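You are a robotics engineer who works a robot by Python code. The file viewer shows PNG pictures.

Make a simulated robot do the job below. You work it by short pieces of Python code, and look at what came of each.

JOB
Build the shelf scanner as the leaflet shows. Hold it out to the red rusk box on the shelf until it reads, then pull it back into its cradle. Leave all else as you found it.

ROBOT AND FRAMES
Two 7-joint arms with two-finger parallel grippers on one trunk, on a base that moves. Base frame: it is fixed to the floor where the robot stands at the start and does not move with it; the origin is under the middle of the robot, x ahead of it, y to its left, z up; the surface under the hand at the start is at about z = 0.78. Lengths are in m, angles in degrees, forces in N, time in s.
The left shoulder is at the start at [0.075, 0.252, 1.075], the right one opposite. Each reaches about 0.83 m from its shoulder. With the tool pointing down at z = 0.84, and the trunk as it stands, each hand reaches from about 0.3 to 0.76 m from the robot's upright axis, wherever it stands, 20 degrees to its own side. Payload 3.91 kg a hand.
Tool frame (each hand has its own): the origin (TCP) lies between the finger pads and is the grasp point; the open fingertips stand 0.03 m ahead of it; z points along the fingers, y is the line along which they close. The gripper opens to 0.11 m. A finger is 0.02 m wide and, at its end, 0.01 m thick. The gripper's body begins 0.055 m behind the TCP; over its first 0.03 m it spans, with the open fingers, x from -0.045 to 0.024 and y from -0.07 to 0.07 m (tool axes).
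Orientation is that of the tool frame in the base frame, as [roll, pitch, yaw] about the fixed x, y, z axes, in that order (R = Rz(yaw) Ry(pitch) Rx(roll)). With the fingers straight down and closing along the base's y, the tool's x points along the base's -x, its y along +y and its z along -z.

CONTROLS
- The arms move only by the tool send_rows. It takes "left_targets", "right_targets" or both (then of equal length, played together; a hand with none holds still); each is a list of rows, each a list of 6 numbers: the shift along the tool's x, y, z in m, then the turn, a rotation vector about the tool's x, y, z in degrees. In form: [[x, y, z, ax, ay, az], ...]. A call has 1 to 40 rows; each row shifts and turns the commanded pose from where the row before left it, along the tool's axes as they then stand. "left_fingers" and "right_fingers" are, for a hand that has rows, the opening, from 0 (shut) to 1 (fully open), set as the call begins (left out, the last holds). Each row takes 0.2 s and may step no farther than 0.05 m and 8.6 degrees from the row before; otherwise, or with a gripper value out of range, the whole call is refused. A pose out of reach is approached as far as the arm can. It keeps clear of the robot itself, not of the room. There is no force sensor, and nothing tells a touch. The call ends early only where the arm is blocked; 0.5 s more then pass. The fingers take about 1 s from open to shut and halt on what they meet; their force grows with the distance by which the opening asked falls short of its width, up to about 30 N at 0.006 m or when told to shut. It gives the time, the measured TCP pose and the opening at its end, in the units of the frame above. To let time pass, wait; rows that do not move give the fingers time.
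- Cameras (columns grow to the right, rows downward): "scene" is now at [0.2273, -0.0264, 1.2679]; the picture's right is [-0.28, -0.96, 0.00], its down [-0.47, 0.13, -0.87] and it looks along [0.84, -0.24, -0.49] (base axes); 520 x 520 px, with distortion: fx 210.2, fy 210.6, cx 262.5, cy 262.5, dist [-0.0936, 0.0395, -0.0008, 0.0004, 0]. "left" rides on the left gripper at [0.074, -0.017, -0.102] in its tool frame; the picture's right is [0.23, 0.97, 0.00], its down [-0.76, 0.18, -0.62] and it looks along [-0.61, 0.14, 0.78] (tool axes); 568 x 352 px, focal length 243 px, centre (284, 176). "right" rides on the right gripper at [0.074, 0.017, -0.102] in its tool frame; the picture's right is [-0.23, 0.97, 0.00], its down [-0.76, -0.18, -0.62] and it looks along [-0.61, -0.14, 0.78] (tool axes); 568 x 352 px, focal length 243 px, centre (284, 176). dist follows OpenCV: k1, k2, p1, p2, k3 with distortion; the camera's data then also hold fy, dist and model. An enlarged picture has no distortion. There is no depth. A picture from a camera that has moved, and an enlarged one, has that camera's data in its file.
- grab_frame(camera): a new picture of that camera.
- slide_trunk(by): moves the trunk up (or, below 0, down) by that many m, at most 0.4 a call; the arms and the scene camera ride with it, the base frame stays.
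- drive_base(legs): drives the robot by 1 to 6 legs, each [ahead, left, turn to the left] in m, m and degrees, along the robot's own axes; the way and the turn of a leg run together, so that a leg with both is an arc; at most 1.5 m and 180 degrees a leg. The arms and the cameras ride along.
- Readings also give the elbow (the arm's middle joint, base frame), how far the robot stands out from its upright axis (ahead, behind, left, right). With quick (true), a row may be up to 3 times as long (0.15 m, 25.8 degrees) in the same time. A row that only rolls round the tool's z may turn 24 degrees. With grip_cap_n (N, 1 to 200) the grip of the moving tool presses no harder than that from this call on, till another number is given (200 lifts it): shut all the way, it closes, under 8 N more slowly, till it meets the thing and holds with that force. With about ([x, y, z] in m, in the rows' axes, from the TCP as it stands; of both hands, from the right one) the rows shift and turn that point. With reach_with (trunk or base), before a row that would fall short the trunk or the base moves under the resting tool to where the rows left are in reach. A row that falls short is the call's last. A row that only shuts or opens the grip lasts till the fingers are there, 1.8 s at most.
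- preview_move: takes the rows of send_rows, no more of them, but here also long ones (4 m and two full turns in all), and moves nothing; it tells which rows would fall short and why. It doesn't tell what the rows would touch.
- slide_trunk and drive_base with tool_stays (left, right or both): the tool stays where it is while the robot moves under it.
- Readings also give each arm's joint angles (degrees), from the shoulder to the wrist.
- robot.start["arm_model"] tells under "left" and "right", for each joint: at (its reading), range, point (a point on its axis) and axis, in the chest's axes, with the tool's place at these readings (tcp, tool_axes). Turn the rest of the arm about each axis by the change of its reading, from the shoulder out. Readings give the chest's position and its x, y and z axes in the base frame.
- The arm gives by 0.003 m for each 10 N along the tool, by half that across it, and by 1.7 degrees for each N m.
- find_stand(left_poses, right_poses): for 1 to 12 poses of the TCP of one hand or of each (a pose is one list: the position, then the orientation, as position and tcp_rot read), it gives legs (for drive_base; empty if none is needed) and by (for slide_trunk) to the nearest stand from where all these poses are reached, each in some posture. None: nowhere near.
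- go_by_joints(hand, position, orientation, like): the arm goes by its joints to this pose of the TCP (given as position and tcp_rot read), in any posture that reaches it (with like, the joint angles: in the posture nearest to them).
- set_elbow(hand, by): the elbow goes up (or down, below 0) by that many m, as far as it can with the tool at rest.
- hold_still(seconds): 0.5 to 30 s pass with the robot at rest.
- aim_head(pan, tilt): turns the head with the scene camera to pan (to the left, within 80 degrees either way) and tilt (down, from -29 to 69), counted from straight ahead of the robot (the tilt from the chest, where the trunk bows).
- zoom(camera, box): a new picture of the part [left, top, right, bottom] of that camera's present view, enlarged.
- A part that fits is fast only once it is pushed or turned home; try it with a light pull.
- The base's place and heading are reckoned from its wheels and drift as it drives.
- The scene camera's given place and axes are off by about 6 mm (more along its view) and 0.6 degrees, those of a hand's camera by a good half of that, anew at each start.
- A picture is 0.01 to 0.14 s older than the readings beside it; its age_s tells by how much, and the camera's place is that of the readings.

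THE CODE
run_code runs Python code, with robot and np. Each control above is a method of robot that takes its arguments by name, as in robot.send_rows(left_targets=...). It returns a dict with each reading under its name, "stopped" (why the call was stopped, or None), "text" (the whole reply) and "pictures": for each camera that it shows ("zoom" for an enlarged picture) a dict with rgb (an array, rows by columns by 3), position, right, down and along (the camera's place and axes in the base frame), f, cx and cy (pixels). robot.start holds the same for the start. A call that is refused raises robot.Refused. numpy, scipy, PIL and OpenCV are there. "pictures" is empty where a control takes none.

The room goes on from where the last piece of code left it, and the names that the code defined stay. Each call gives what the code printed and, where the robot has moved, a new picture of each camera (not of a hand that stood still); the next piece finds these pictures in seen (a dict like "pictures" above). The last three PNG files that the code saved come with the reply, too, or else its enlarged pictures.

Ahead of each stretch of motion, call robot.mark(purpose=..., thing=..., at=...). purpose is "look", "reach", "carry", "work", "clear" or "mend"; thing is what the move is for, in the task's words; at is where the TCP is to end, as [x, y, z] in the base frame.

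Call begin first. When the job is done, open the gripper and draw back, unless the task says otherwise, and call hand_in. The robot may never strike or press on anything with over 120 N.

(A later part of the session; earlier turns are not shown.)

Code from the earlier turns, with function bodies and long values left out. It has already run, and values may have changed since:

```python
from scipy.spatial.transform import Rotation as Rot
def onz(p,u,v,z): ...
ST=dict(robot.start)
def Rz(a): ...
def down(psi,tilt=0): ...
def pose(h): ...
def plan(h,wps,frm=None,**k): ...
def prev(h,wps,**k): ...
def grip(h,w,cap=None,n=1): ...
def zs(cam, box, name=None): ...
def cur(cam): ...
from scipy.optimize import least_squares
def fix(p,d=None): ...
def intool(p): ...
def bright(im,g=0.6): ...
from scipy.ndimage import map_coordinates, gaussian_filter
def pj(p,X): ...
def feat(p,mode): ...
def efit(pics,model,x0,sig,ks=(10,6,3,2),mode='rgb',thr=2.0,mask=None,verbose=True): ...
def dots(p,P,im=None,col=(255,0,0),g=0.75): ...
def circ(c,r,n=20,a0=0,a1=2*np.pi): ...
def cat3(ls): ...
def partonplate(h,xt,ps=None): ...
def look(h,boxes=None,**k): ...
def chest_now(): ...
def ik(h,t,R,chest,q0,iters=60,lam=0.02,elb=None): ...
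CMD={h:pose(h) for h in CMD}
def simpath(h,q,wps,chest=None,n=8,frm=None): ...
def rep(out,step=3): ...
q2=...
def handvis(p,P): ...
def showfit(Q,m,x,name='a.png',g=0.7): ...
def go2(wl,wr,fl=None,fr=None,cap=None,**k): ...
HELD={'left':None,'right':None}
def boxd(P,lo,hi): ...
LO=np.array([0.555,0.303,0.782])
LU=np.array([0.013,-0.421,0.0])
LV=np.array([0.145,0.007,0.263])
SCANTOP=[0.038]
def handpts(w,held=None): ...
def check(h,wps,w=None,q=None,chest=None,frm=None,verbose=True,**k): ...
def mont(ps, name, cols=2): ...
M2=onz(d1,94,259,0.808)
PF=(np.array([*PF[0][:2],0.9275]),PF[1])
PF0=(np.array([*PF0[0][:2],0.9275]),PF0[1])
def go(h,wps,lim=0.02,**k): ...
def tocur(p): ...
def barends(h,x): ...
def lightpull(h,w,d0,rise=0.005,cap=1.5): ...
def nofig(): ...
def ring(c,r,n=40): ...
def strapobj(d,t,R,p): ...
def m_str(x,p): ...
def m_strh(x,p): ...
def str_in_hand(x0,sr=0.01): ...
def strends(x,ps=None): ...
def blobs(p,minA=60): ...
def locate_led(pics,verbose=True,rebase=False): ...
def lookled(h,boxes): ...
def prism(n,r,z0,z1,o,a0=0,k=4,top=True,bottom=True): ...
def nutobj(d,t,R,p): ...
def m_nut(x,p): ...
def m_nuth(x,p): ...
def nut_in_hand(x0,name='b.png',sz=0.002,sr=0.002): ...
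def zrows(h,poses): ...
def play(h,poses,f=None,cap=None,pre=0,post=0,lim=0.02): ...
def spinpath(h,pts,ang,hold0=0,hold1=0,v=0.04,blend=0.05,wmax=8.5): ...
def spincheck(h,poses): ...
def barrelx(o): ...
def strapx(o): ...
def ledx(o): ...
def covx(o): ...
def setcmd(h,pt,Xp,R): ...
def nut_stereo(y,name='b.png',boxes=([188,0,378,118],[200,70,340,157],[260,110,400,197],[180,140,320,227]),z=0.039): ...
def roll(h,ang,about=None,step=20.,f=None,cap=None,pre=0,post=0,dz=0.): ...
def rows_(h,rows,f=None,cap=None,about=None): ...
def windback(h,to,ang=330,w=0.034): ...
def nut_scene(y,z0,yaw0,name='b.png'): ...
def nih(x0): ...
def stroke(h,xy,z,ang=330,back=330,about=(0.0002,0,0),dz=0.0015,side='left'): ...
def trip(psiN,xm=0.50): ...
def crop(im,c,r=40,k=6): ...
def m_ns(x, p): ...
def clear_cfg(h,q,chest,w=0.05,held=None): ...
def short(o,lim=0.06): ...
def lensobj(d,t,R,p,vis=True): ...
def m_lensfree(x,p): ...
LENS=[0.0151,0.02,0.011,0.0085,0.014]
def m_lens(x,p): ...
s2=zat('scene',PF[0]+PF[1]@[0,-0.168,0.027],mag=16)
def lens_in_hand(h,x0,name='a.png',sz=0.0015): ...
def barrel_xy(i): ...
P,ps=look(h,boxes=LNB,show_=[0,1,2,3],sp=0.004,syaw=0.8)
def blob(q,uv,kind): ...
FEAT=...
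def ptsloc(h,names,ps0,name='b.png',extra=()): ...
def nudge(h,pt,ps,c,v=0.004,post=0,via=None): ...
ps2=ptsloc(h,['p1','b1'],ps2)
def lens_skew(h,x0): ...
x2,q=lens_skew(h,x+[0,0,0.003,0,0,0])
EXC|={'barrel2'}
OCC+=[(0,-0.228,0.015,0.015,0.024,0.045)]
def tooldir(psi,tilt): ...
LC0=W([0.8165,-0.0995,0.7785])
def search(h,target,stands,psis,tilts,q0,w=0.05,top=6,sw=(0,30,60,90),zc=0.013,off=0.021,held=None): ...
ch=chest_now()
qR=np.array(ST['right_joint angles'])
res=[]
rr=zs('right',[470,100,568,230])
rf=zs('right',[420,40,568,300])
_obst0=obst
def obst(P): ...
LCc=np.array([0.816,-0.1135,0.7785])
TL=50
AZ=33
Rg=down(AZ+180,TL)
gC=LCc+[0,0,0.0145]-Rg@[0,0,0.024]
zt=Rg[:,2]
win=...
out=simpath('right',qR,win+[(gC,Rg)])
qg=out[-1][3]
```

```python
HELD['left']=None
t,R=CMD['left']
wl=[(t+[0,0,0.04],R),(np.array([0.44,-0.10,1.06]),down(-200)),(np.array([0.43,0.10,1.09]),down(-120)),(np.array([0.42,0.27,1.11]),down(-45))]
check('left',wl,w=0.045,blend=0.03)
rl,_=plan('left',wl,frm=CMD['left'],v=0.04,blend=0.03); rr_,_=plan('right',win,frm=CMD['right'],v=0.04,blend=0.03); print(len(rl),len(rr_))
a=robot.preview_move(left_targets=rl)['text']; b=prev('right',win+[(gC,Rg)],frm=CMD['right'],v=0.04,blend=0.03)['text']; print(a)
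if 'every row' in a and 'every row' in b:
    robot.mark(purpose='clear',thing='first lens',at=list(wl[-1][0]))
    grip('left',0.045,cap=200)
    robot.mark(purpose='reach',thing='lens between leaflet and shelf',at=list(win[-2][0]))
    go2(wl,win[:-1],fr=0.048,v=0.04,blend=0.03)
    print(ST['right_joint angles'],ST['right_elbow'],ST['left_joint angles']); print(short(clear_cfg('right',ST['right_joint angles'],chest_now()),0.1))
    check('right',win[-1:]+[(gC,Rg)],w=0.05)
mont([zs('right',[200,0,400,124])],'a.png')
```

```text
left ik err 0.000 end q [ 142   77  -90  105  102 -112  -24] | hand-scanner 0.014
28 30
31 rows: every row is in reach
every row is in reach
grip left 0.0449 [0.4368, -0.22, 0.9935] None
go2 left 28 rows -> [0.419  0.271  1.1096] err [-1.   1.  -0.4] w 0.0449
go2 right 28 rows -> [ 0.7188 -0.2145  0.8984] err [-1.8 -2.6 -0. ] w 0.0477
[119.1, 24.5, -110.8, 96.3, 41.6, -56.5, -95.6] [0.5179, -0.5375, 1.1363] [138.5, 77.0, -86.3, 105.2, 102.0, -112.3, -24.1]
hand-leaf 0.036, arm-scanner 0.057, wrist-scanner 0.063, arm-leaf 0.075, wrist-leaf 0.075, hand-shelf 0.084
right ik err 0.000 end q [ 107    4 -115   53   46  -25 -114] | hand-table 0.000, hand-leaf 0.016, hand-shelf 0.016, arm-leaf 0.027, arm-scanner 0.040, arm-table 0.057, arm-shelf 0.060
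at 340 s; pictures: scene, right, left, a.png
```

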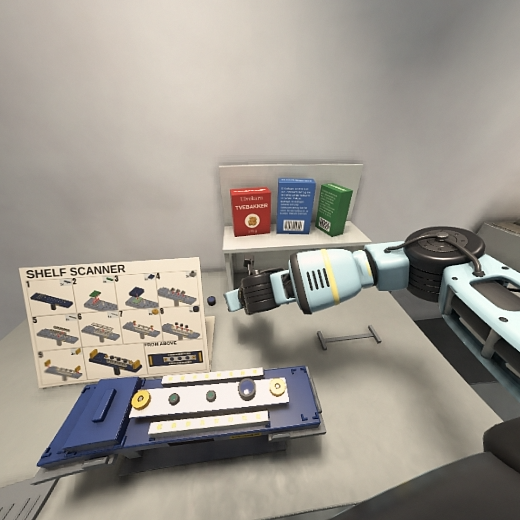

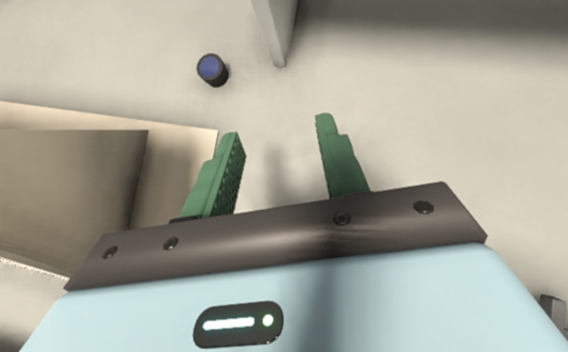

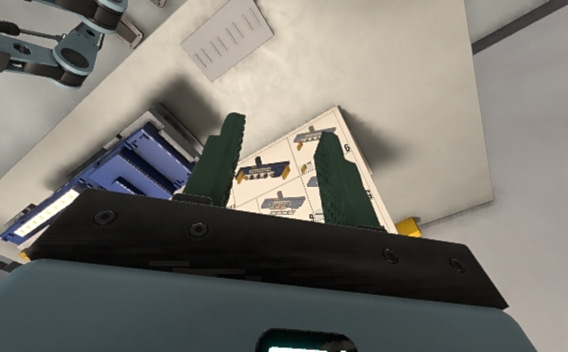

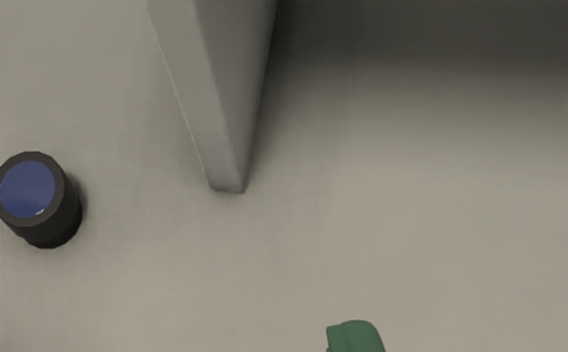

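```python
ra=zs('right',[0,90,260,290]); rb=zs('right',[180,45,250,95]); sa=zs('scene',[170,290,260,380])
qf=fix(rb); c=onz(rb,*blob(rb,(240,160),'blue')[0],0.7985); print(c)
def m_lensw(x,p): return lensobj(LENS,x[:3],Rz(np.degrees(x[3])+11.25),p)
for a in (-0.13,0,0.13): x=efit([qf],m_lensw,[c[0],c[1],0.7785,a],[.002,.002,.002,.1],ks=(10,6,3,2),thr=1.0)
M=m_lensw(x,qf); mont([bright(ra['rgb'],0.8),dots(qf,M[0][M[2]]),sa],'a.png')
f=cur('right'); print('leg',onz(f,273,66,0.7785),onz(f,286,67,0.7785),'foot',onz(f,218,129,0.7805),'patch',onz(f,147,130,0.7805),onz(f,0,129,0.7805),onz(f,132,225,0.7805), fix(f)['position'])
```

```text
[ 0.8204 -0.1015  0.7985]
efit n 105 med px 0.35 x [ 0.8202 -0.1019  0.7785 -0.2698]
efit n 104 med px 0.37 x [ 0.8203 -0.1018  0.7783  0.1182]
efit n 105 med px 0.35 x [ 0.8203 -0.1018  0.7783  0.1189]
leg [ 0.8378 -0.1621  0.7785] [ 0.838  -0.1765  0.7785] foot [ 0.761  -0.115   0.7805] patch [ 0.7487 -0.0308  0.7805] [0.7229 0.1746 0.7805] [ 0.642  -0.0379  0.7805] [ 0.7048 -0.2416  1.028 ]
at 340 s; pictures: a.png
```

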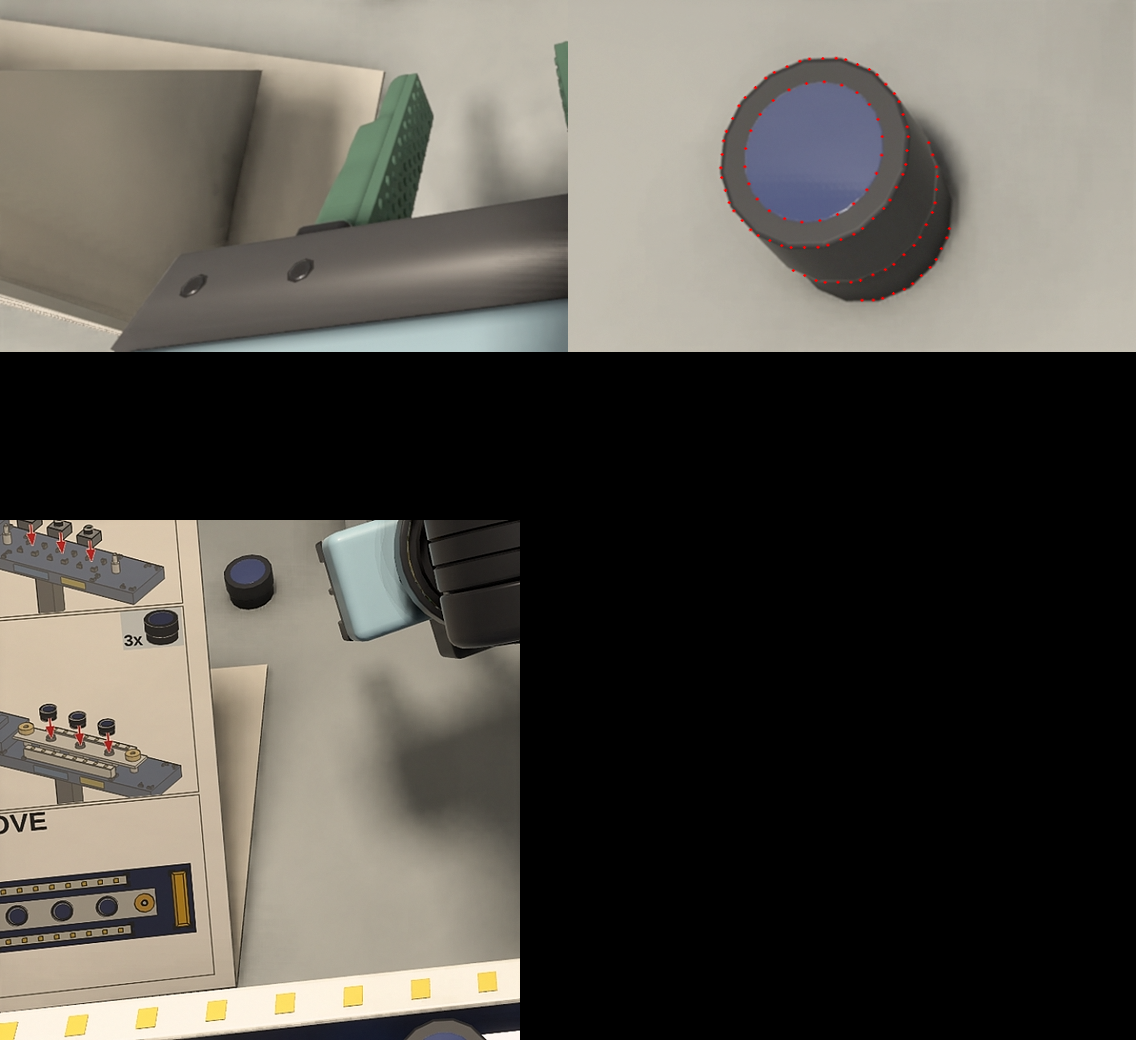

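```python
h='right'; LCc=np.array([0.8203,-0.1018,0.7785]); AZ=31.5
Rg=down(AZ+180,TL); gC=LCc+[0,0,0.0145]-Rg@[0,0,0.024]; zt=Rg[:,2]
off=CMD[h][0]-pose(h)[0]; print(off)
robot.mark(purpose='reach',thing='lens between leaflet and shelf',at=list(gC))
go(h,[(gC-0.08*zt+[0.003,-0.006,0]+off*0.7,Rg),(gC-0.035*zt+off*0.7,Rg)],v=0.025,blend=0.02)
def lens_world(h,c,yaw,name='a.png',sz=0.002):
    f=fix(cur(h)); u,v=pj(f,np.array([c])+[0,0,0.012])[0]; u=np.clip(u,55,513); v=np.clip(v,37,315); qf=fix(zs(h,[u-55,v-37,u+55,v+37]))
    c2=onz(qf,*blob(qf,pj(qf,np.array([c])+[0,0,0.02])[0],'blue')[0],c[2]+0.02)
    x=efit([qf],m_lensw,[c2[0],c2[1],c[2],yaw],[.002,.002,sz,.1],ks=(12,6,3,2),thr=1.0); showfit([qf],m_lensw,x,name,g=0.6); return x
x=lens_world(h,LCc,0.119); print(ST['right_joint angles'])
mont([zs('scene',[150,240,290,380])],'b.png')
```

```text
[0.0018 0.0026 0.    ]
go right 7 rows -> [ 0.7816 -0.1285  0.8279] err mm [-1.4 -4.9 -3. ] deg [-0.48  0.17 -0.78] w 0.0477
efit n 105 med px 0.32 x [ 0.8213 -0.1033  0.7783  0.1205]
[108.6, 8.2, -112.2, 63.9, 39.7, -33.8, -107.3]
at 342 s; pictures: scene, right, a.png, b.png
```

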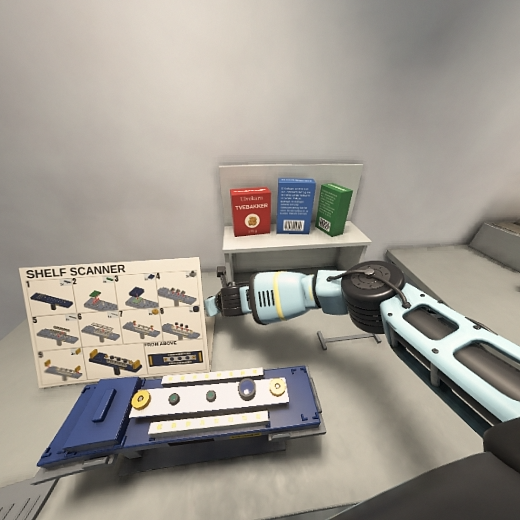

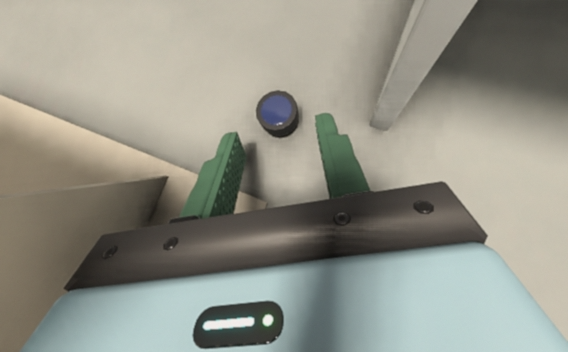

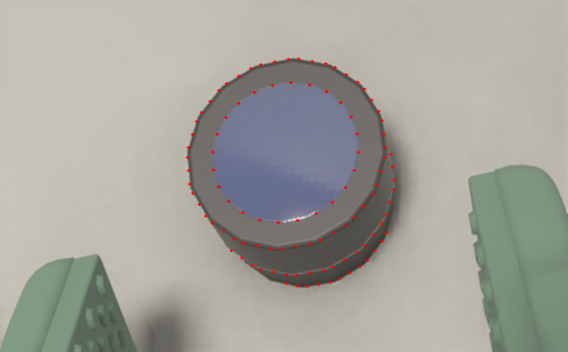

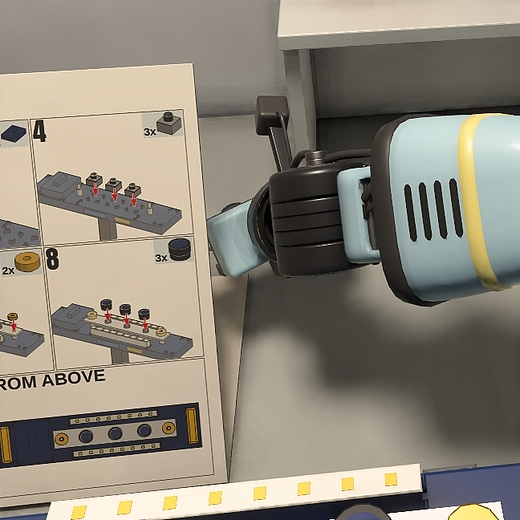

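```python
LCc=np.array([x[0],x[1],0.7785]); gC=LCc+[0,0,0.0155]-Rg@[0,0,0.0235]
off=CMD[h][0]-pose(h)[0]
go(h,[(gC+off*0.85,Rg)],v=0.01)
x=lens_world(h,LCc,0.12); p,R=pose(h); print('lens grip centre in tool',(R.T@(x[:3]+[0,0,0.0145]-p)*1000).round(1),'tip corner over table',(p+R@[-0.01,0,0.0308])[2]-x[2])
mont([zs('scene',[150,240,290,380])],'b.png')
```

```text
go right 5 rows -> [ 0.8054 -0.1146  0.8106] err mm [-1.8 -6.  -1.1] deg [-0.48  0.17 -0.78] w 0.0477
efit n 105 med px 0.27 x [ 0.8205 -0.1032  0.7794  0.1217]
lens grip centre in tool [-0.6 -2.2 25.1] tip corner over table 0.0036654827847084626
at 344 s; pictures: scene, right, a.png, b.png
```

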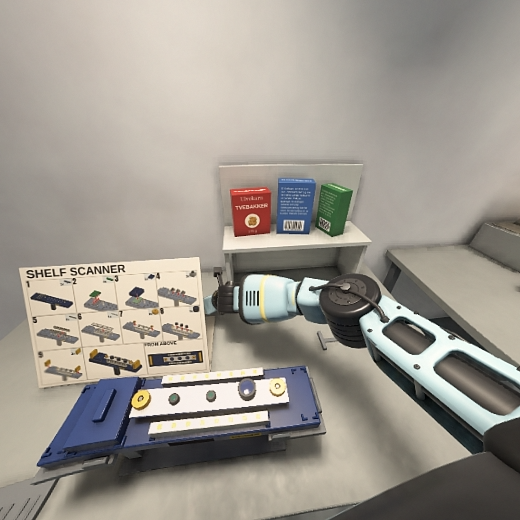

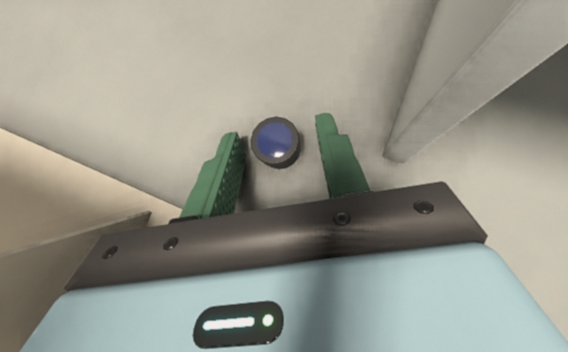

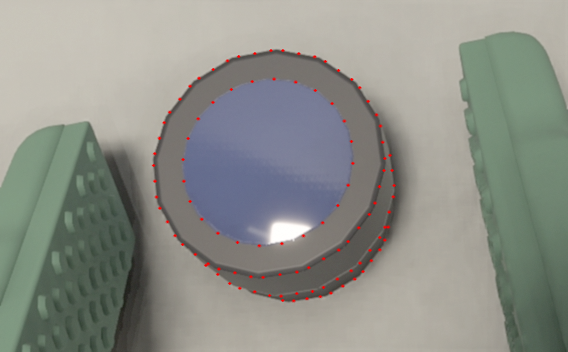

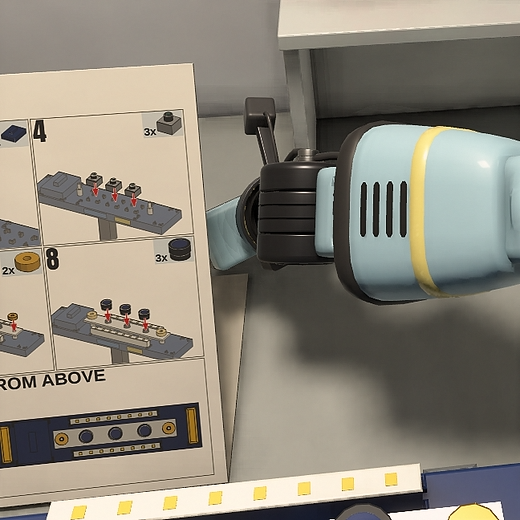

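```python
rows_(h,[[0.0005,-0.0018,0.0017,0,0,0]],f=0.038); grip(h,0.0,cap=200)
x=lens_world(h,x[:3],0.12); p,R=pose(h)
Rl0=R.T@Rz(np.degrees(x[3])+11.25); lt=R.T@(x[:3]-p); print(lt)
def m_lenst(x,p): return lensobj(LENS,x[:3],Rot.from_rotvec(x[3:6]).as_matrix()@Rl0,p)
def lens_t(h,x0,name='a.png'):
    q=intool(zs(h,[222,102,332,176] if h=='right' else [228,102,338,176])); x=efit([q],m_lenst,x0,[.002,.001,.002,.03,.03,.03],ks=(12,8,4,2),thr=1.0); showfit([q],m_lenst,x,name,g=0.6)
    ax=(Rot.from_rotvec(x[3:6]).as_matrix()@Rl0)[:,2]; print('axis in world',(pose(h)[1]@ax).round(3)); return x,ax
xt,axl=lens_t(h,np.r_[lt,0,0,0])
```

```text
rows 1 -> [ 0.8072 -0.1125  0.8075] err mm [-0.5 -6.3 -3.5] deg [-0.48  0.17 -0.78] w 0.0377 q7 -116.9 None
grip right 0.0286 [0.8071, -0.1123, 0.8074] None
efit n 75 med px 0.29 x [ 0.8202 -0.1042  0.7782  0.1251]
[-0.0122 -0.0005  0.0307]
efit n 74 med px 0.47 x [-0.0133 -0.0005  0.0321  0.0041 -0.033   0.0012]
axis in world [0.03  0.014 0.999]
at 345 s; pictures: scene, right, a.png
```

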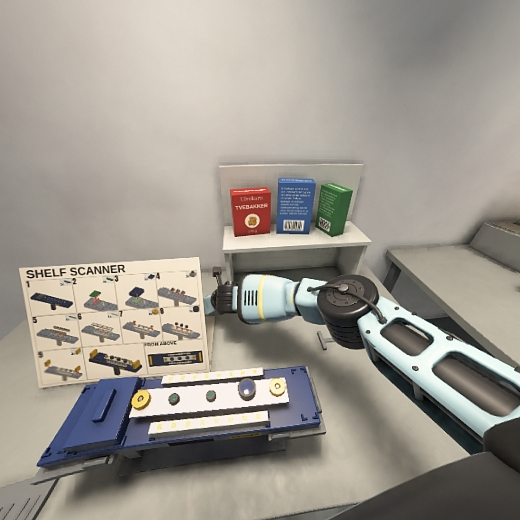

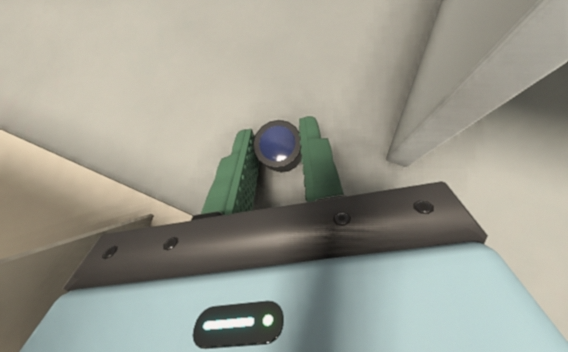

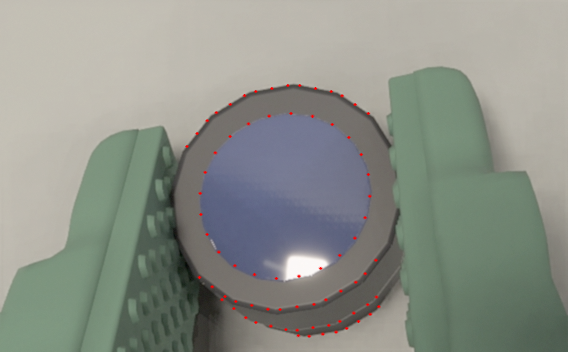

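```python
t,R=CMD[h]; Rm=pose(h)[1]; Rp=Rz(3)@Rm
tp=PF[0]+PF[1]@[0.002,-0.108,0.040]-Rp@lt
wb=[(t-0.025*zt+[0,0,0.01],R),(t-0.09*zt+[0.004,-0.014,0.012],R),(np.array([0.66,-0.235,0.98]),R),(np.array([0.53,-0.19,1.035]),Rp),(tp+[0.005,-0.003,0.03],Rp),(tp,Rp)]
HELD[h]=([(0,0,0.015,0.015,0,0.02)],lt,Rl0)
check(h,wb[:-1],w=0.03,blend=0.03); out=simpath(h,ST['right_joint angles'],wb); rep(out,4)
r=prev(h,wb,frm=CMD[h],v=0.035,blend=0.03)
mont([np.zeros((8,8,3),np.uint8)],'a.png')
```

```text
right ik err 0.000 end q [134   3 -97 133  51 -89 -69] | hand-leaf 0.005, arm-leaf 0.008, hand-table 0.021, hand-shelf 0.023, hand-scanner 0.024, arm-scanner 0.048, arm-shelf 0.067
[ 0.744 -0.163  0.89 ] e0.000 clr 0.161 [ 117   19 -111   86   38  -42 -103] elb [ 0.522 -0.51   1.123]
[ 0.675 -0.221  0.964] e0.000 clr 0.250 [ 126   33 -110  112   40  -53 -100] elb [ 0.503 -0.59   1.173]
[ 0.575 -0.206  1.016] e0.000 clr 0.325 [ 133   32 -106  129   44  -67  -91] elb [ 0.499 -0.581  1.209]
[ 0.476 -0.15   1.031] e0.000 clr 0.382 [ 135   15 -100  135   49  -82  -77] elb [ 0.509 -0.486  1.231]
[ 0.422 -0.11   0.997] e0.000 clr 0.361 [ 131    1 -102  133   46  -90  -66] elb [ 0.504 -0.403  1.214]
18 rows: every row is in reach
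at 345 s; pictures: scene, a.png
```

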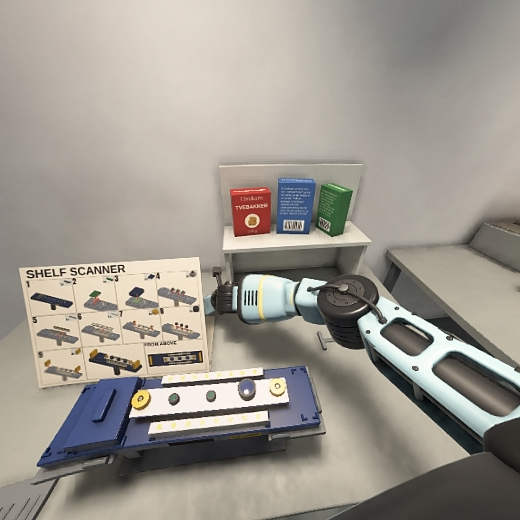

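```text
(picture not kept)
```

```python
wb=[(t-0.025*zt+[0,-0.003,0.008],R),(t-0.08*zt+[0.004,-0.022,0.008],R),(np.array([0.715,-0.235,0.90]),R),(np.array([0.635,-0.26,0.985]),R),(np.array([0.52,-0.19,1.035]),Rp),(tp+[0.005,-0.003,0.03],Rp),(tp,Rp)]
b=check(h,wb[:-1],w=0.03,blend=0.03); print({k:(round(v[0],3),v[1].round(3)) for k,v in b.items() if v[0]<0.03})
r=prev(h,wb,frm=CMD[h],v=0.035,blend=0.03)
if 'every row' in r['text'] and min(v[0] for v in b.values())>0.008:
    robot.mark(purpose='carry',thing='lens to the left camera module',at=list(tp))
    go(h,wb,v=0.035,blend=0.03); print(ST['right_joint angles'],partonplate(h,lt,pose(h)))
mont([zs('right',[180,40,380,200])],'a.png')
```

```text
right ik err 0.000 end q [134   3 -97 133  51 -90 -70] | arm-leaf 0.011, hand-leaf 0.017, hand-table 0.020, hand-shelf 0.023, hand-scanner 0.024, arm-scanner 0.046, arm-shelf 0.067
{('hand', 'leaf'): (np.float64(0.017), array([ 0.758, -0.164,  0.87 ])), ('hand', 'shelf'): (np.float64(0.023), array([ 0.795, -0.116,  0.829])), ('hand', 'scanner'): (np.float64(0.024), array([ 0.427, -0.113,  1.027])), ('hand', 'table'): (np.float64(0.02), array([ 0.795, -0.116,  0.829])), ('arm', 'leaf'): (np.float64(0.011), array([ 0.795, -0.116,  0.829]))}
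19 rows: every row is in reach
go right 19 rows -> [ 0.4216 -0.1112  0.9945] err mm [-0.6 -0.8 -2.2] deg [-0.11  0.17 -0.4 ] w 0.0286
[130.0, 0.5, -102.5, 132.5, 45.3, -90.4, -65.8] [   1.36 -108.9    37.77]
at 349 s; pictures: scene, right, a.png
```

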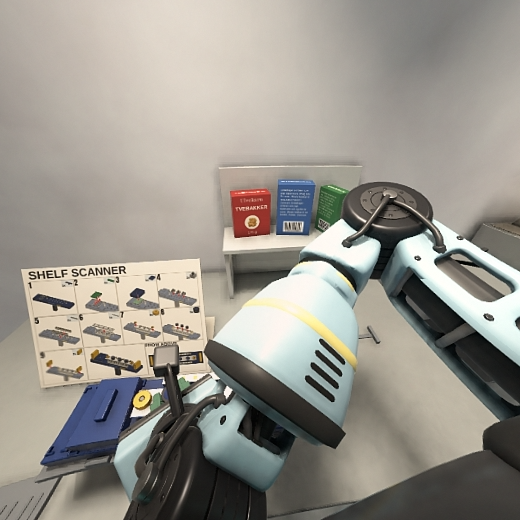

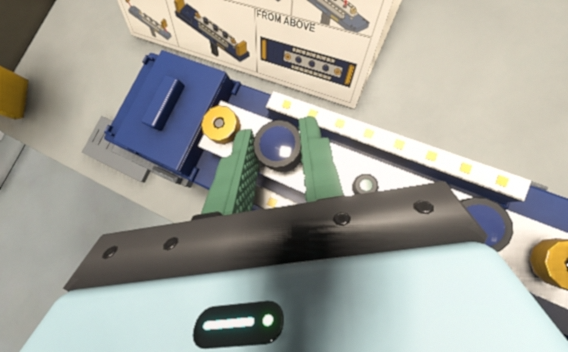

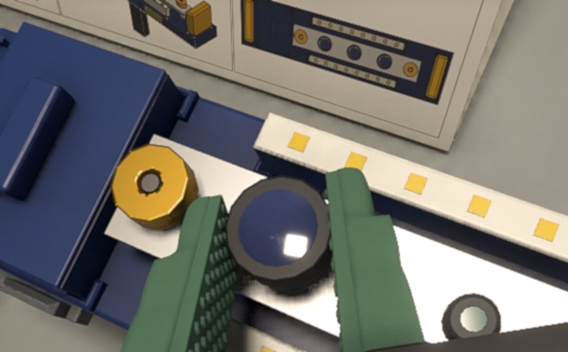

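```python
def circloc(h,names,ps0,name='b.png',first=None):
    base=intool(cur(h)); t0,R0=PF[1].T@(ps0[0]-PF[0]),PF[1].T@pose(h)[1]; obs=[]; ims=[]
    for n in names:
        X=np.array(FEAT[n][0]); u,v=pj(base,(R0.T@(X-t0))[None])[0]; u=np.clip(u,45,523); v=np.clip(v,28,324)
        q=intool(zs(h,[u-45,v-28,u+45,v+28])); kind=FEAT[n][1]
        def m(x,p):
            c=X+[x[0],x[1],0]
            L={'tip':[circ(c,0.0029,20),circ(c+[0,0,0.0007],0.0043,20)],'green':[circ(c,0.0039,20),circ(c-[0,0,0.0012],0.0079,28)],'blue':[circ(c,0.011,28),circ(c-[0,0,0.0003],0.01495,32)]}[kind]
            P,T,V=cat3(L); P=(P-t0)@R0; return P,T@R0,V&handvis(p,P)
        Ff=feat(q,'rgb'); G=[gaussian_filter(np.gradient(Ff,axis=a),(1.2,1.2,0)) for a in(1,0)]; best=(-1,)
        for dx in np.arange(-0.006,0.0061,0.0004):
            for dy in np.arange(-0.006,0.0061,0.0004):
                P,T,V=m([dx,dy],q); uv=pj(q,P); tt=pj(q,P+1e-4*T)-uv; tt/=np.linalg.norm(tt,axis=1,keepdims=True); ij=np.round(uv).astype(int); ok=V&(ij[:,0]>=0)&(ij[:,0]<568)&(ij[:,1]>=0)&(ij[:,1]<352)
                i,j=ij[ok,1],ij[ok,0]; s=np.minimum(np.linalg.norm(-tt[ok,1,None]*G[0][i,j]+tt[ok,0,None]*G[1][i,j],axis=1),10).sum()
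                if s>best[0]: best=(s,dx,dy)
        x=efit([q],m,best[1:],[.002,.002],ks=(5,3,2),thr=1.0,verbose=False); uv=pj(q,(R0.T@(X+[x[0],x[1],0]-t0))[None])[0]; obs.append((q,X,uv))
        M=m(x,q); ims.append(dots(q,M[0][M[2]]))
    def res(x):
        R=Rz(x[3])@R0; return np.concatenate([pj(q,(R.T@(X-t0-x[:3]))[None])[0]-uv for q,X,uv in obs]+[x[:3]/0.004,[x[3]/1.0]])
    s=least_squares(res,np.zeros(4),x_scale=[.001]*3+[.3]); x=s.x; print('circloc res',s.fun[:-4].round(1),'TCP on plate',((t0+x[:3])*1000).round(2),'dyaw %.2f'%x[3]); mont(ims,name)
    return PF[0]+PF[1]@(t0+x[:3]),PF[1]@Rz(x[3])@R0
ps2=circloc(h,['p0','b1'],pose(h)); print(partonplate(h,lt,ps2))
xt,axl=lens_t(h,np.r_[lt,0,0,0]); print(partonplate(h,xt[:3],ps2), partonplate(h,xt[:3]+axl*0.02,ps2), partonplate(h,lt+Rl0[:,2]*0.02,ps2))
```

```text
Traceback (most recent call last):
  File "code199", line 22, in <module>
    ps2=circloc(h,['p0','b1'],pose(h)); print(partonplate(h,lt,ps2))
  File "code199", line 10, in circloc
    Ff=feat(q,'rgb'); G=[gaussian_filter(np.gradient(Ff,axis=a),(1.2,1.2,0)) for a in(1,0)]; best=(-1,)
  File "code19", line 9, in feat
    if key not in p['cache']:
                  ~^^^^^^^^^
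KeyError: 'cache'
at 349 s; pictures: 1197_zoom.png
```

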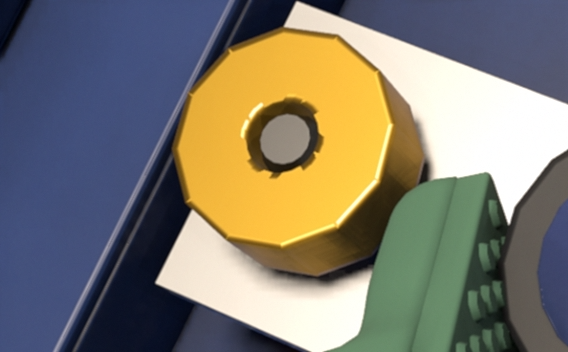

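```python
_feat0=feat
def feat(p,mode='rgb'):
    p.setdefault('cache',{}); return _feat0(p,mode)
ps2=circloc(h,['p0','b1'],pose(h)); print(partonplate(h,lt,ps2))
xt,axl=lens_t(h,np.r_[lt,0,0,0]); print(partonplate(h,xt[:3],ps2), partonplate(h,xt[:3]+axl*0.02,ps2), partonplate(h,lt+Rl0[:,2]*0.02,ps2))
```

```text
circloc res [ 0.  0. -0.  0.] TCP on plate [ -14.96 -118.51   65.25] dyaw -0.02
[  -2.23 -109.93   36.02]
efit n 74 med px 0.98 x [-0.013  -0.0003  0.0286 -0.0112 -0.1101  0.0272]
axis in world [0.103 0.05  0.993]
[  -3.89 -111.16   36.79] [  -1.83 -110.19   56.66] [  -2.18 -109.89   56.02]
at 349 s; pictures: b.png, a.png
```

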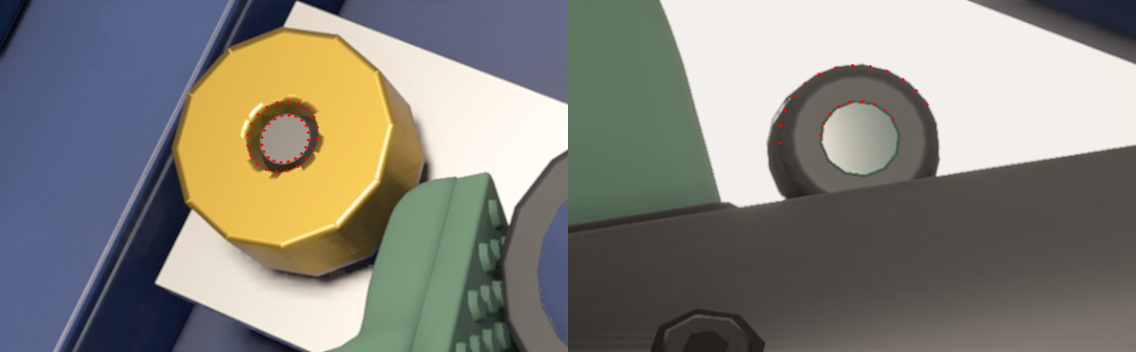

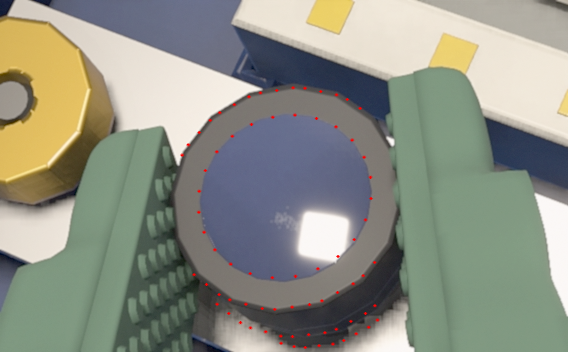

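```python
B0=np.array([0.0002,-0.108,0])
pe=nudge(h,lt,ps2,B0+[0,0,0.0335]); ps2=circloc(h,['p0','b1'],pe); e=partonplate(h,lt,ps2); print(e)
if np.abs(e[:2]-B0[:2]*1000).max()<1.3:
    robot.mark(purpose='work',thing='press the lens onto the left camera module',at=list(CMD[h][0]-[0,0,0.009]))
    pe=nudge(h,lt,ps2,B0+[0,0,0.0175],via=-0.002,v=0.003,post=1)
    ps2=circloc(h,['p0','b1'],(pe[0]+[0,0,0.007],pe[1])); print(partonplate(h,lt,ps2)); xt,axl=lens_t(h,np.r_[lt,0,0,0]); print(partonplate(h,xt[:3]+axl*0.02,ps2))
```

```text
go right 1 rows -> [ 0.4232 -0.109   0.991 ] err mm [-1.4 -0.5 -3.2] deg [-0.11  0.17 -0.5 ] w 0.0286
circloc res [-0.  0.  0. -0.] TCP on plate [ -12.86 -117.2    62.98] dyaw 0.15
[  -0.15 -108.6    33.75]
go right 8 rows -> [ 0.4221 -0.1087  0.9854] err mm [-2.9 -0.8  7.5] deg [ 0.61 -1.03 -0.78] w 0.0286
circloc res [-0.  0.  0.  0.] TCP on plate [ -13.4  -116.58   55.41] dyaw 0.15
[  -0.03 -107.69   26.56]
efit n 76 med px 0.94 x [-0.0132 -0.0004  0.0297  0.0037 -0.0973  0.0099]
axis in world [0.069 0.034 0.997]
[   0.22 -107.81   46.34]
at 352 s; pictures: scene, right, b.png, a.png
```

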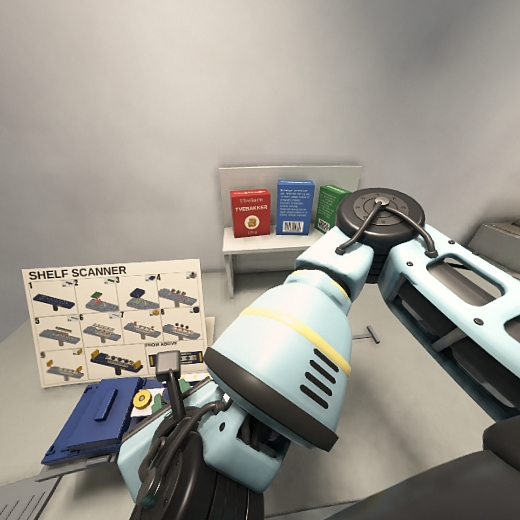

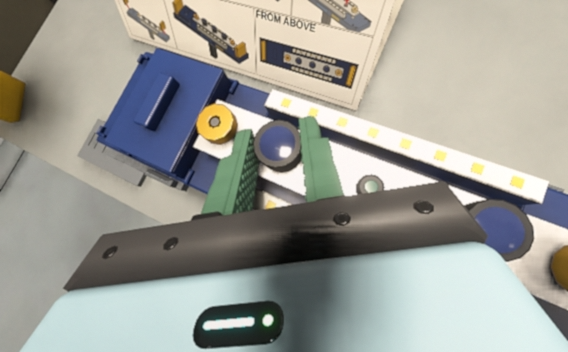

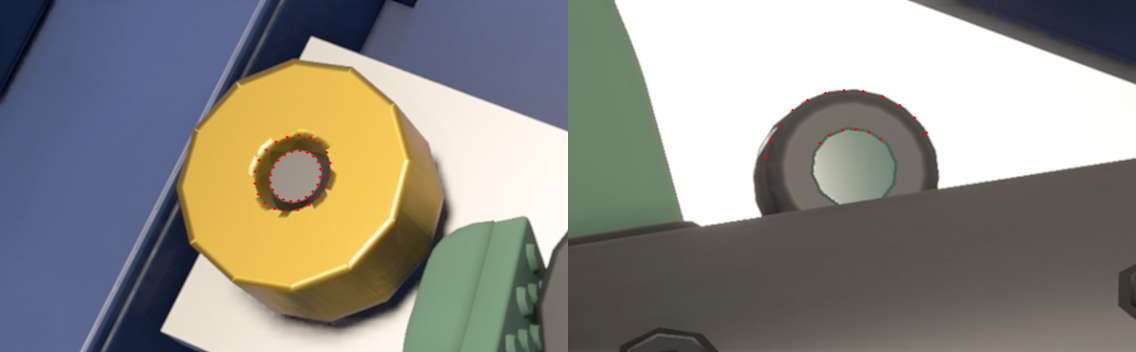

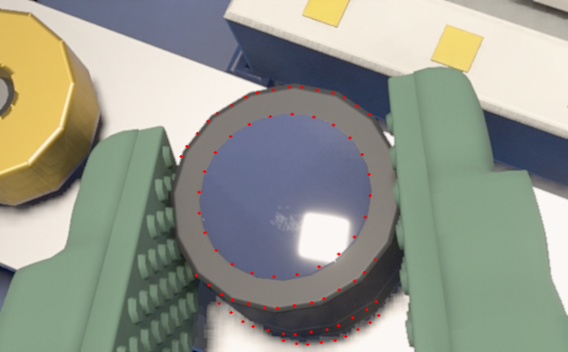

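```python
FEAT['l2']=([0.0001,-0.2283,0.045],'blue')
qq=intool(zs(h,[455,195,550,262])); t0,R0=PF[1].T@(ps2[0]-PF[0]),PF[1].T@ps2[1]
def m_top(x,p):
    c=np.array([x[0],x[1],x[2]]); P,T,V=cat3([circ(c,0.011,28),circ(c-[0,0,0.0003],0.01495,32)]); P=(P-t0)@R0; return P,T@R0,V&handvis(p,P)
x=efit([qq],m_top,[0.0001,-0.2283,0.045],[.0005,.0003,.003],ks=(16,10,5,2),thr=1.0)
q2=intool(zs(h,[222,102,332,176])); x2=efit([q2],m_top,[0.0002,-0.108,0.046],[.001,.001,.003],ks=(10,5,2),thr=1.0)
M=m_top(x,qq); M2=m_top(x2,q2); mont([dots(qq,M[0][M[2]]),dots(q2,M2[0][M2[2]])],'b.png')
EXC|={'barrel0'}; OCC+=[(0,-0.108,0.015,0.015,0.024,0.045)]
P,ps=look(h,boxes=([100,40,260,140],[250,85,410,185],[390,120,550,220],[70,100,230,200]),show_=[0,1,2,3],sp=0.004,syaw=0.8); print(partonplate(h,lt,ps))
```

```text
Traceback (most recent call last):
  File "code202", line 5, in <module>
    x=efit([qq],m_top,[0.0001,-0.2283,0.045],[.0005,.0003,.003],ks=(16,10,5,2),thr=1.0)
  File "code19", line 45, in efit
    e=res(x,False)
  File "code19", line 43, in res
    return np.concatenate(out+([(x-x0)/sig*1.0] if pr else []))
           ~~~~~~~~~~~~~~^^^^^^^^^^^^^^^^^^^^^^^^^^^^^^^^^^^^^^
ValueError: need at least one array to concatenate
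at 352 s; pictures: 1212_zoom.png
```

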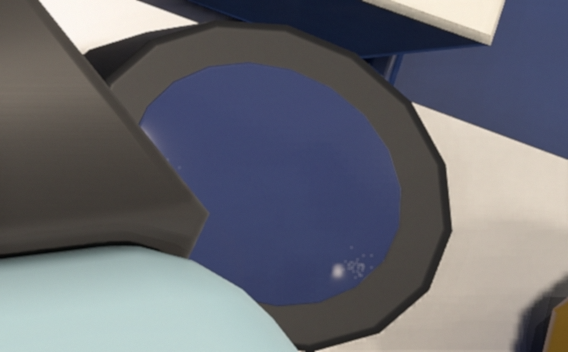

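```python
def m_top(x,p):
    c=np.array([x[0],x[1],x[2]]); P,T,V=cat3([circ(c,0.011,28),circ(c-[0,0,0.0003],0.01495,32)]); P=(P-t0)@R0
    return P,T@R0,(pj(p,P)[:,0]>260) if p is qq else V&handvis(p,P)
x=efit([qq],m_top,[0.0001,-0.2283,0.045],[.0005,.0003,.003],ks=(24,16,10,5,2),thr=1.0)
q2=intool(zs(h,[222,102,332,176])); x2=efit([q2],m_top,[0.0002,-0.108,0.046],[.001,.001,.003],ks=(10,5,2),thr=1.0)
M=m_top(x,qq); M2=m_top(x2,q2); mont([dots(qq,M[0][M[2]]),dots(q2,M2[0][M2[2]])],'b.png')
EXC|={'barrel0'}; OCC+=[(0,-0.108,0.015,0.015,0.024,0.045)]
P,ps=look(h,boxes=([100,40,260,140],[250,85,410,185],[390,120,550,220],[70,100,230,200]),show_=[0,1,2,3],sp=0.004,syaw=0.8); print(partonplate(h,lt,ps))
```

```text
efit n 28 med px 0.71 x [ 0.0008 -0.2283  0.045 ]
efit n 48 med px 0.67 x [ 0.0005 -0.1074  0.0447]
coarse [0.004  0.004  0.     0.     0.     0.0087]
locate: shift mm [-3.2 -2.1 -2.8] [ 0.27  0.   -0.1 ] TCP on plate [ -13.4 -116.8   54.5] rot [   0.27   50.95 -147.38]
[  -0.03 -107.81   25.72]
at 352 s; pictures: b.png, a.png
```

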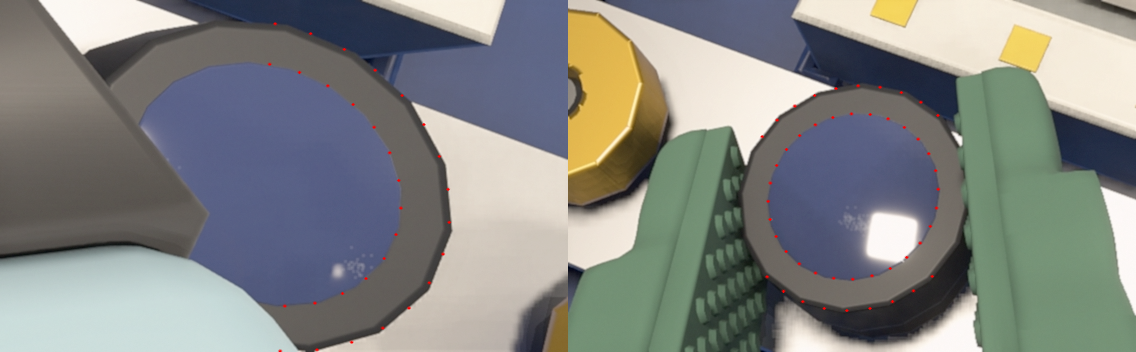

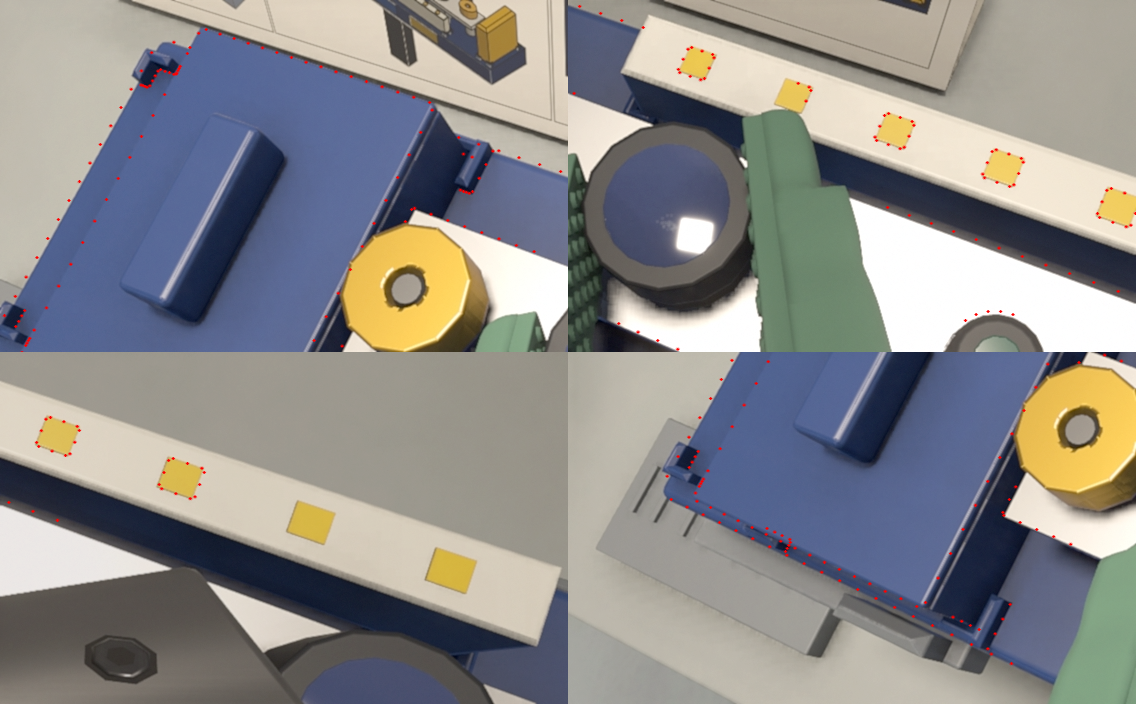

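```python
robot.mark(purpose='work',thing='try the lens with a light pull',at=list(CMD[h][0]+[0,0,0.013]))
lightpull(h,0.0286,0.0082,rise=0.0055)
ps3=circloc(h,['p0','b1'],(ps2[0]+[0,0,0.005],ps2[1])); t0,R0=PF[1].T@(ps3[0]-PF[0]),PF[1].T@ps3[1]
q2=intool(zs(h,[222,102,332,176])); x2=efit([q2],m_top,[0.0002,-0.108,0.046],[.001,.001,.004],ks=(14,10,5,2),thr=1.0); M2=m_top(x2,q2); mont([dots(q2,M2[0][M2[2]])],'a.png')
```

```text
go right 1 rows -> [ 0.4223 -0.1086  0.9856] err mm [-2.7 -0.7 -0.5] deg [ 0.12 -0.4  -0.65] w 0.0286
go right 5 rows -> [ 0.4247 -0.1087  0.9874] err mm [-0.3 -0.8 -4.2] deg [-0.33  0.26 -0.55] w 0.0295
circloc res [ 0. -0. -0. -0.] TCP on plate [ -11.66 -115.96   59.23] dyaw -0.05
efit n 49 med px 0.48 x [ 0.0008 -0.1077  0.0462]
at 354 s; pictures: scene, right, b.png, a.png
```

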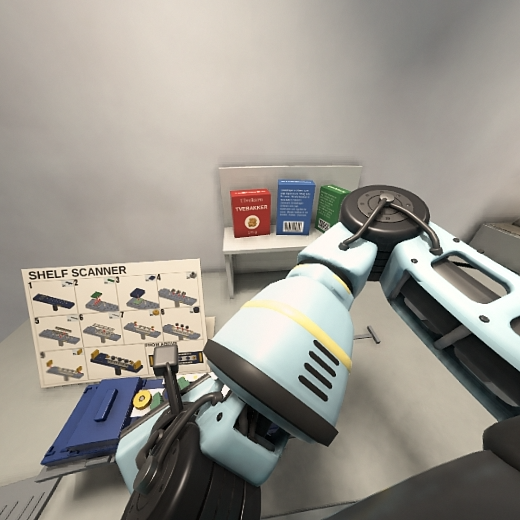

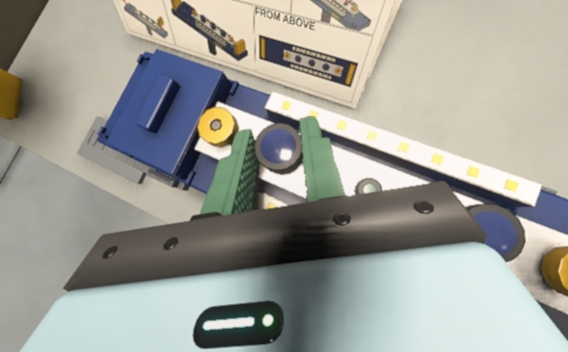

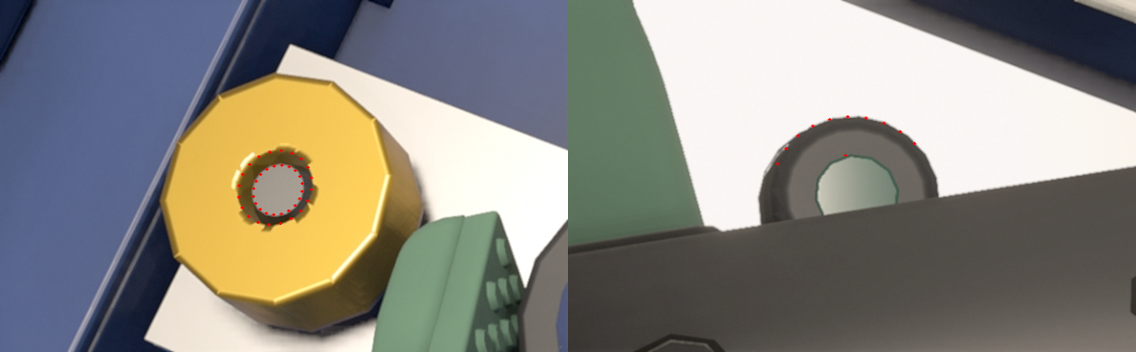

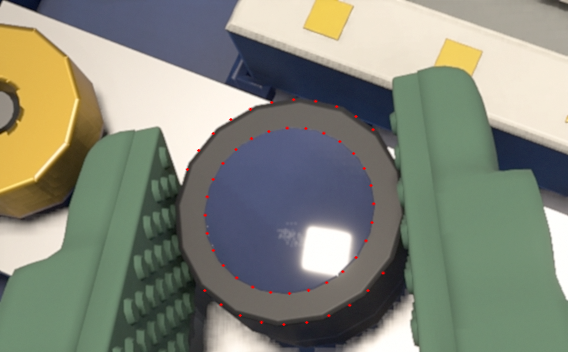

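```python
t,R=CMD[h]; go(h,[(t+[-0.001,0,0.0045],R)],v=0.003)
def lens_top(h,y,z,ps,name='a.png'):
    global t0,R0
    t0,R0=PF[1].T@(ps[0]-PF[0]),PF[1].T@ps[1]
    q2=intool(zs(h,[222,102,332,176] if h=='right' else [228,102,338,176])); x2=efit([q2],m_top,[0.0002,y,z],[.001,.001,.004],ks=(14,10,5,2),thr=1.0); M2=m_top(x2,q2); mont([dots(q2,M2[0][M2[2]])],name); return x2
ps3=circloc(h,['p0','b1'],(ps3[0]+[0,0,0.004],ps3[1])); lens_top(h,-0.108,0.047,ps3)
```

```text
go right 3 rows -> [ 0.4233 -0.1088  0.992 ] err mm [-0.7 -0.9 -4.1] deg [-0.33  0.26 -0.55] w 0.0295
circloc res [ 0.  0. -0.  0.] TCP on plate [ -13.05 -115.85   62.82] dyaw -0.04
efit n 48 med px 1.06 x [ 0.0001 -0.1069  0.0476]
at 355 s; pictures: scene, right, b.png, a.png
```

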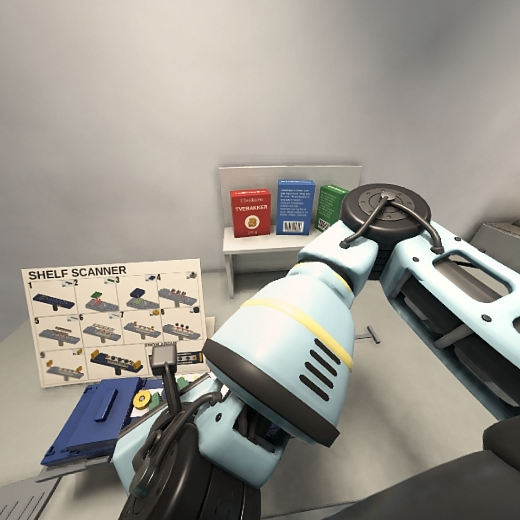

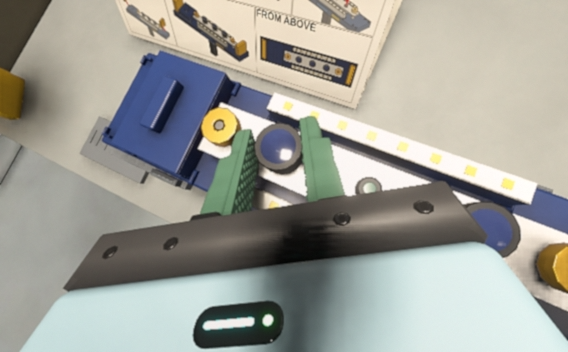

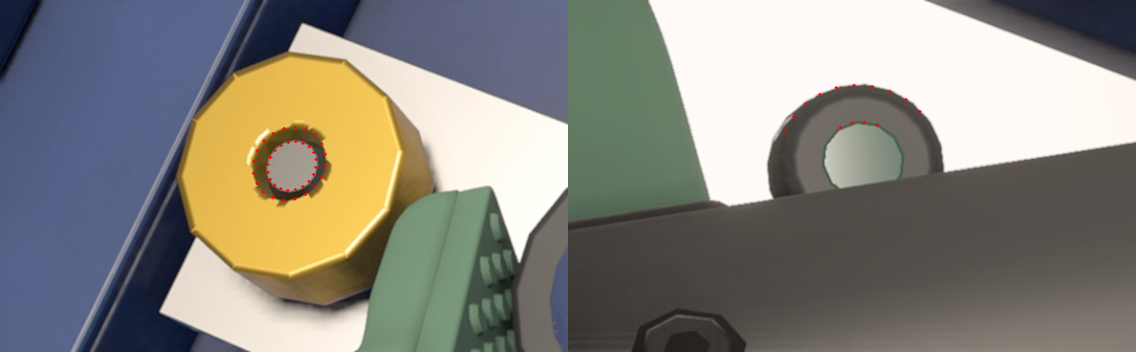

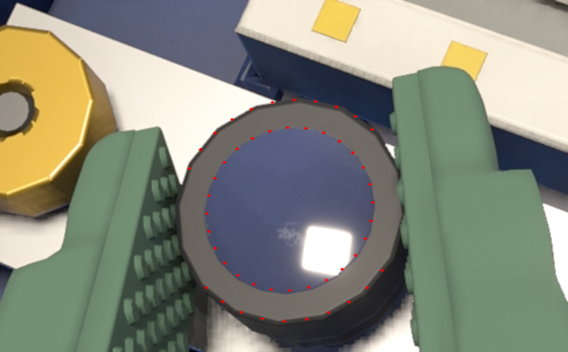

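```python
def glassfit(q):
    def m(x,p):
        R_=Rl0; P,T,V=circ([0,0,0],0.011,48); return P@R_.T+x[:3],T@R_.T,V
    c=lt+Rl0[:,2]*0.02; x=efit([q],m,c+[-0.001,0,0.001],[.004,.004,.008],ks=(20,10,5,2),thr=1.0,verbose=False); return x
qn=intool(zs(h,[222,102,332,176])); a,b=glassfit(q2),glassfit(qn); Rm=pose(h)[1]
print('glass in tool',(a*1000).round(2),(b*1000).round(2),'at pick',((lt+Rl0[:,2]*0.02)*1000).round(2),'world shift',(Rm@(b-a)*1000).round(2),(Rm@(a-lt-Rl0[:,2]*0.02)*1000).round(2))
s1=zs('scene',[120,370,180,430]); s2=zs('scene',[25,425,95,495]); r1=zs(h,[240,120,320,190]); r2=zs(h,[190,95,260,165])
mont([bright(s1['rgb'],0.8),bright(s2['rgb'],0.8),bright(r1['rgb'],0.6),bright(r2['rgb'],0.9)],'a.png')
```

```text
glass in tool [12.01  1.97  2.44] [11.98  2.02  2.51] at pick [ 3.03 -0.35 17.71] world shift [ 0.06 -0.01 -0.07] [-3.57 -4.95 16.8 ]
at 355 s; pictures: a.png
```

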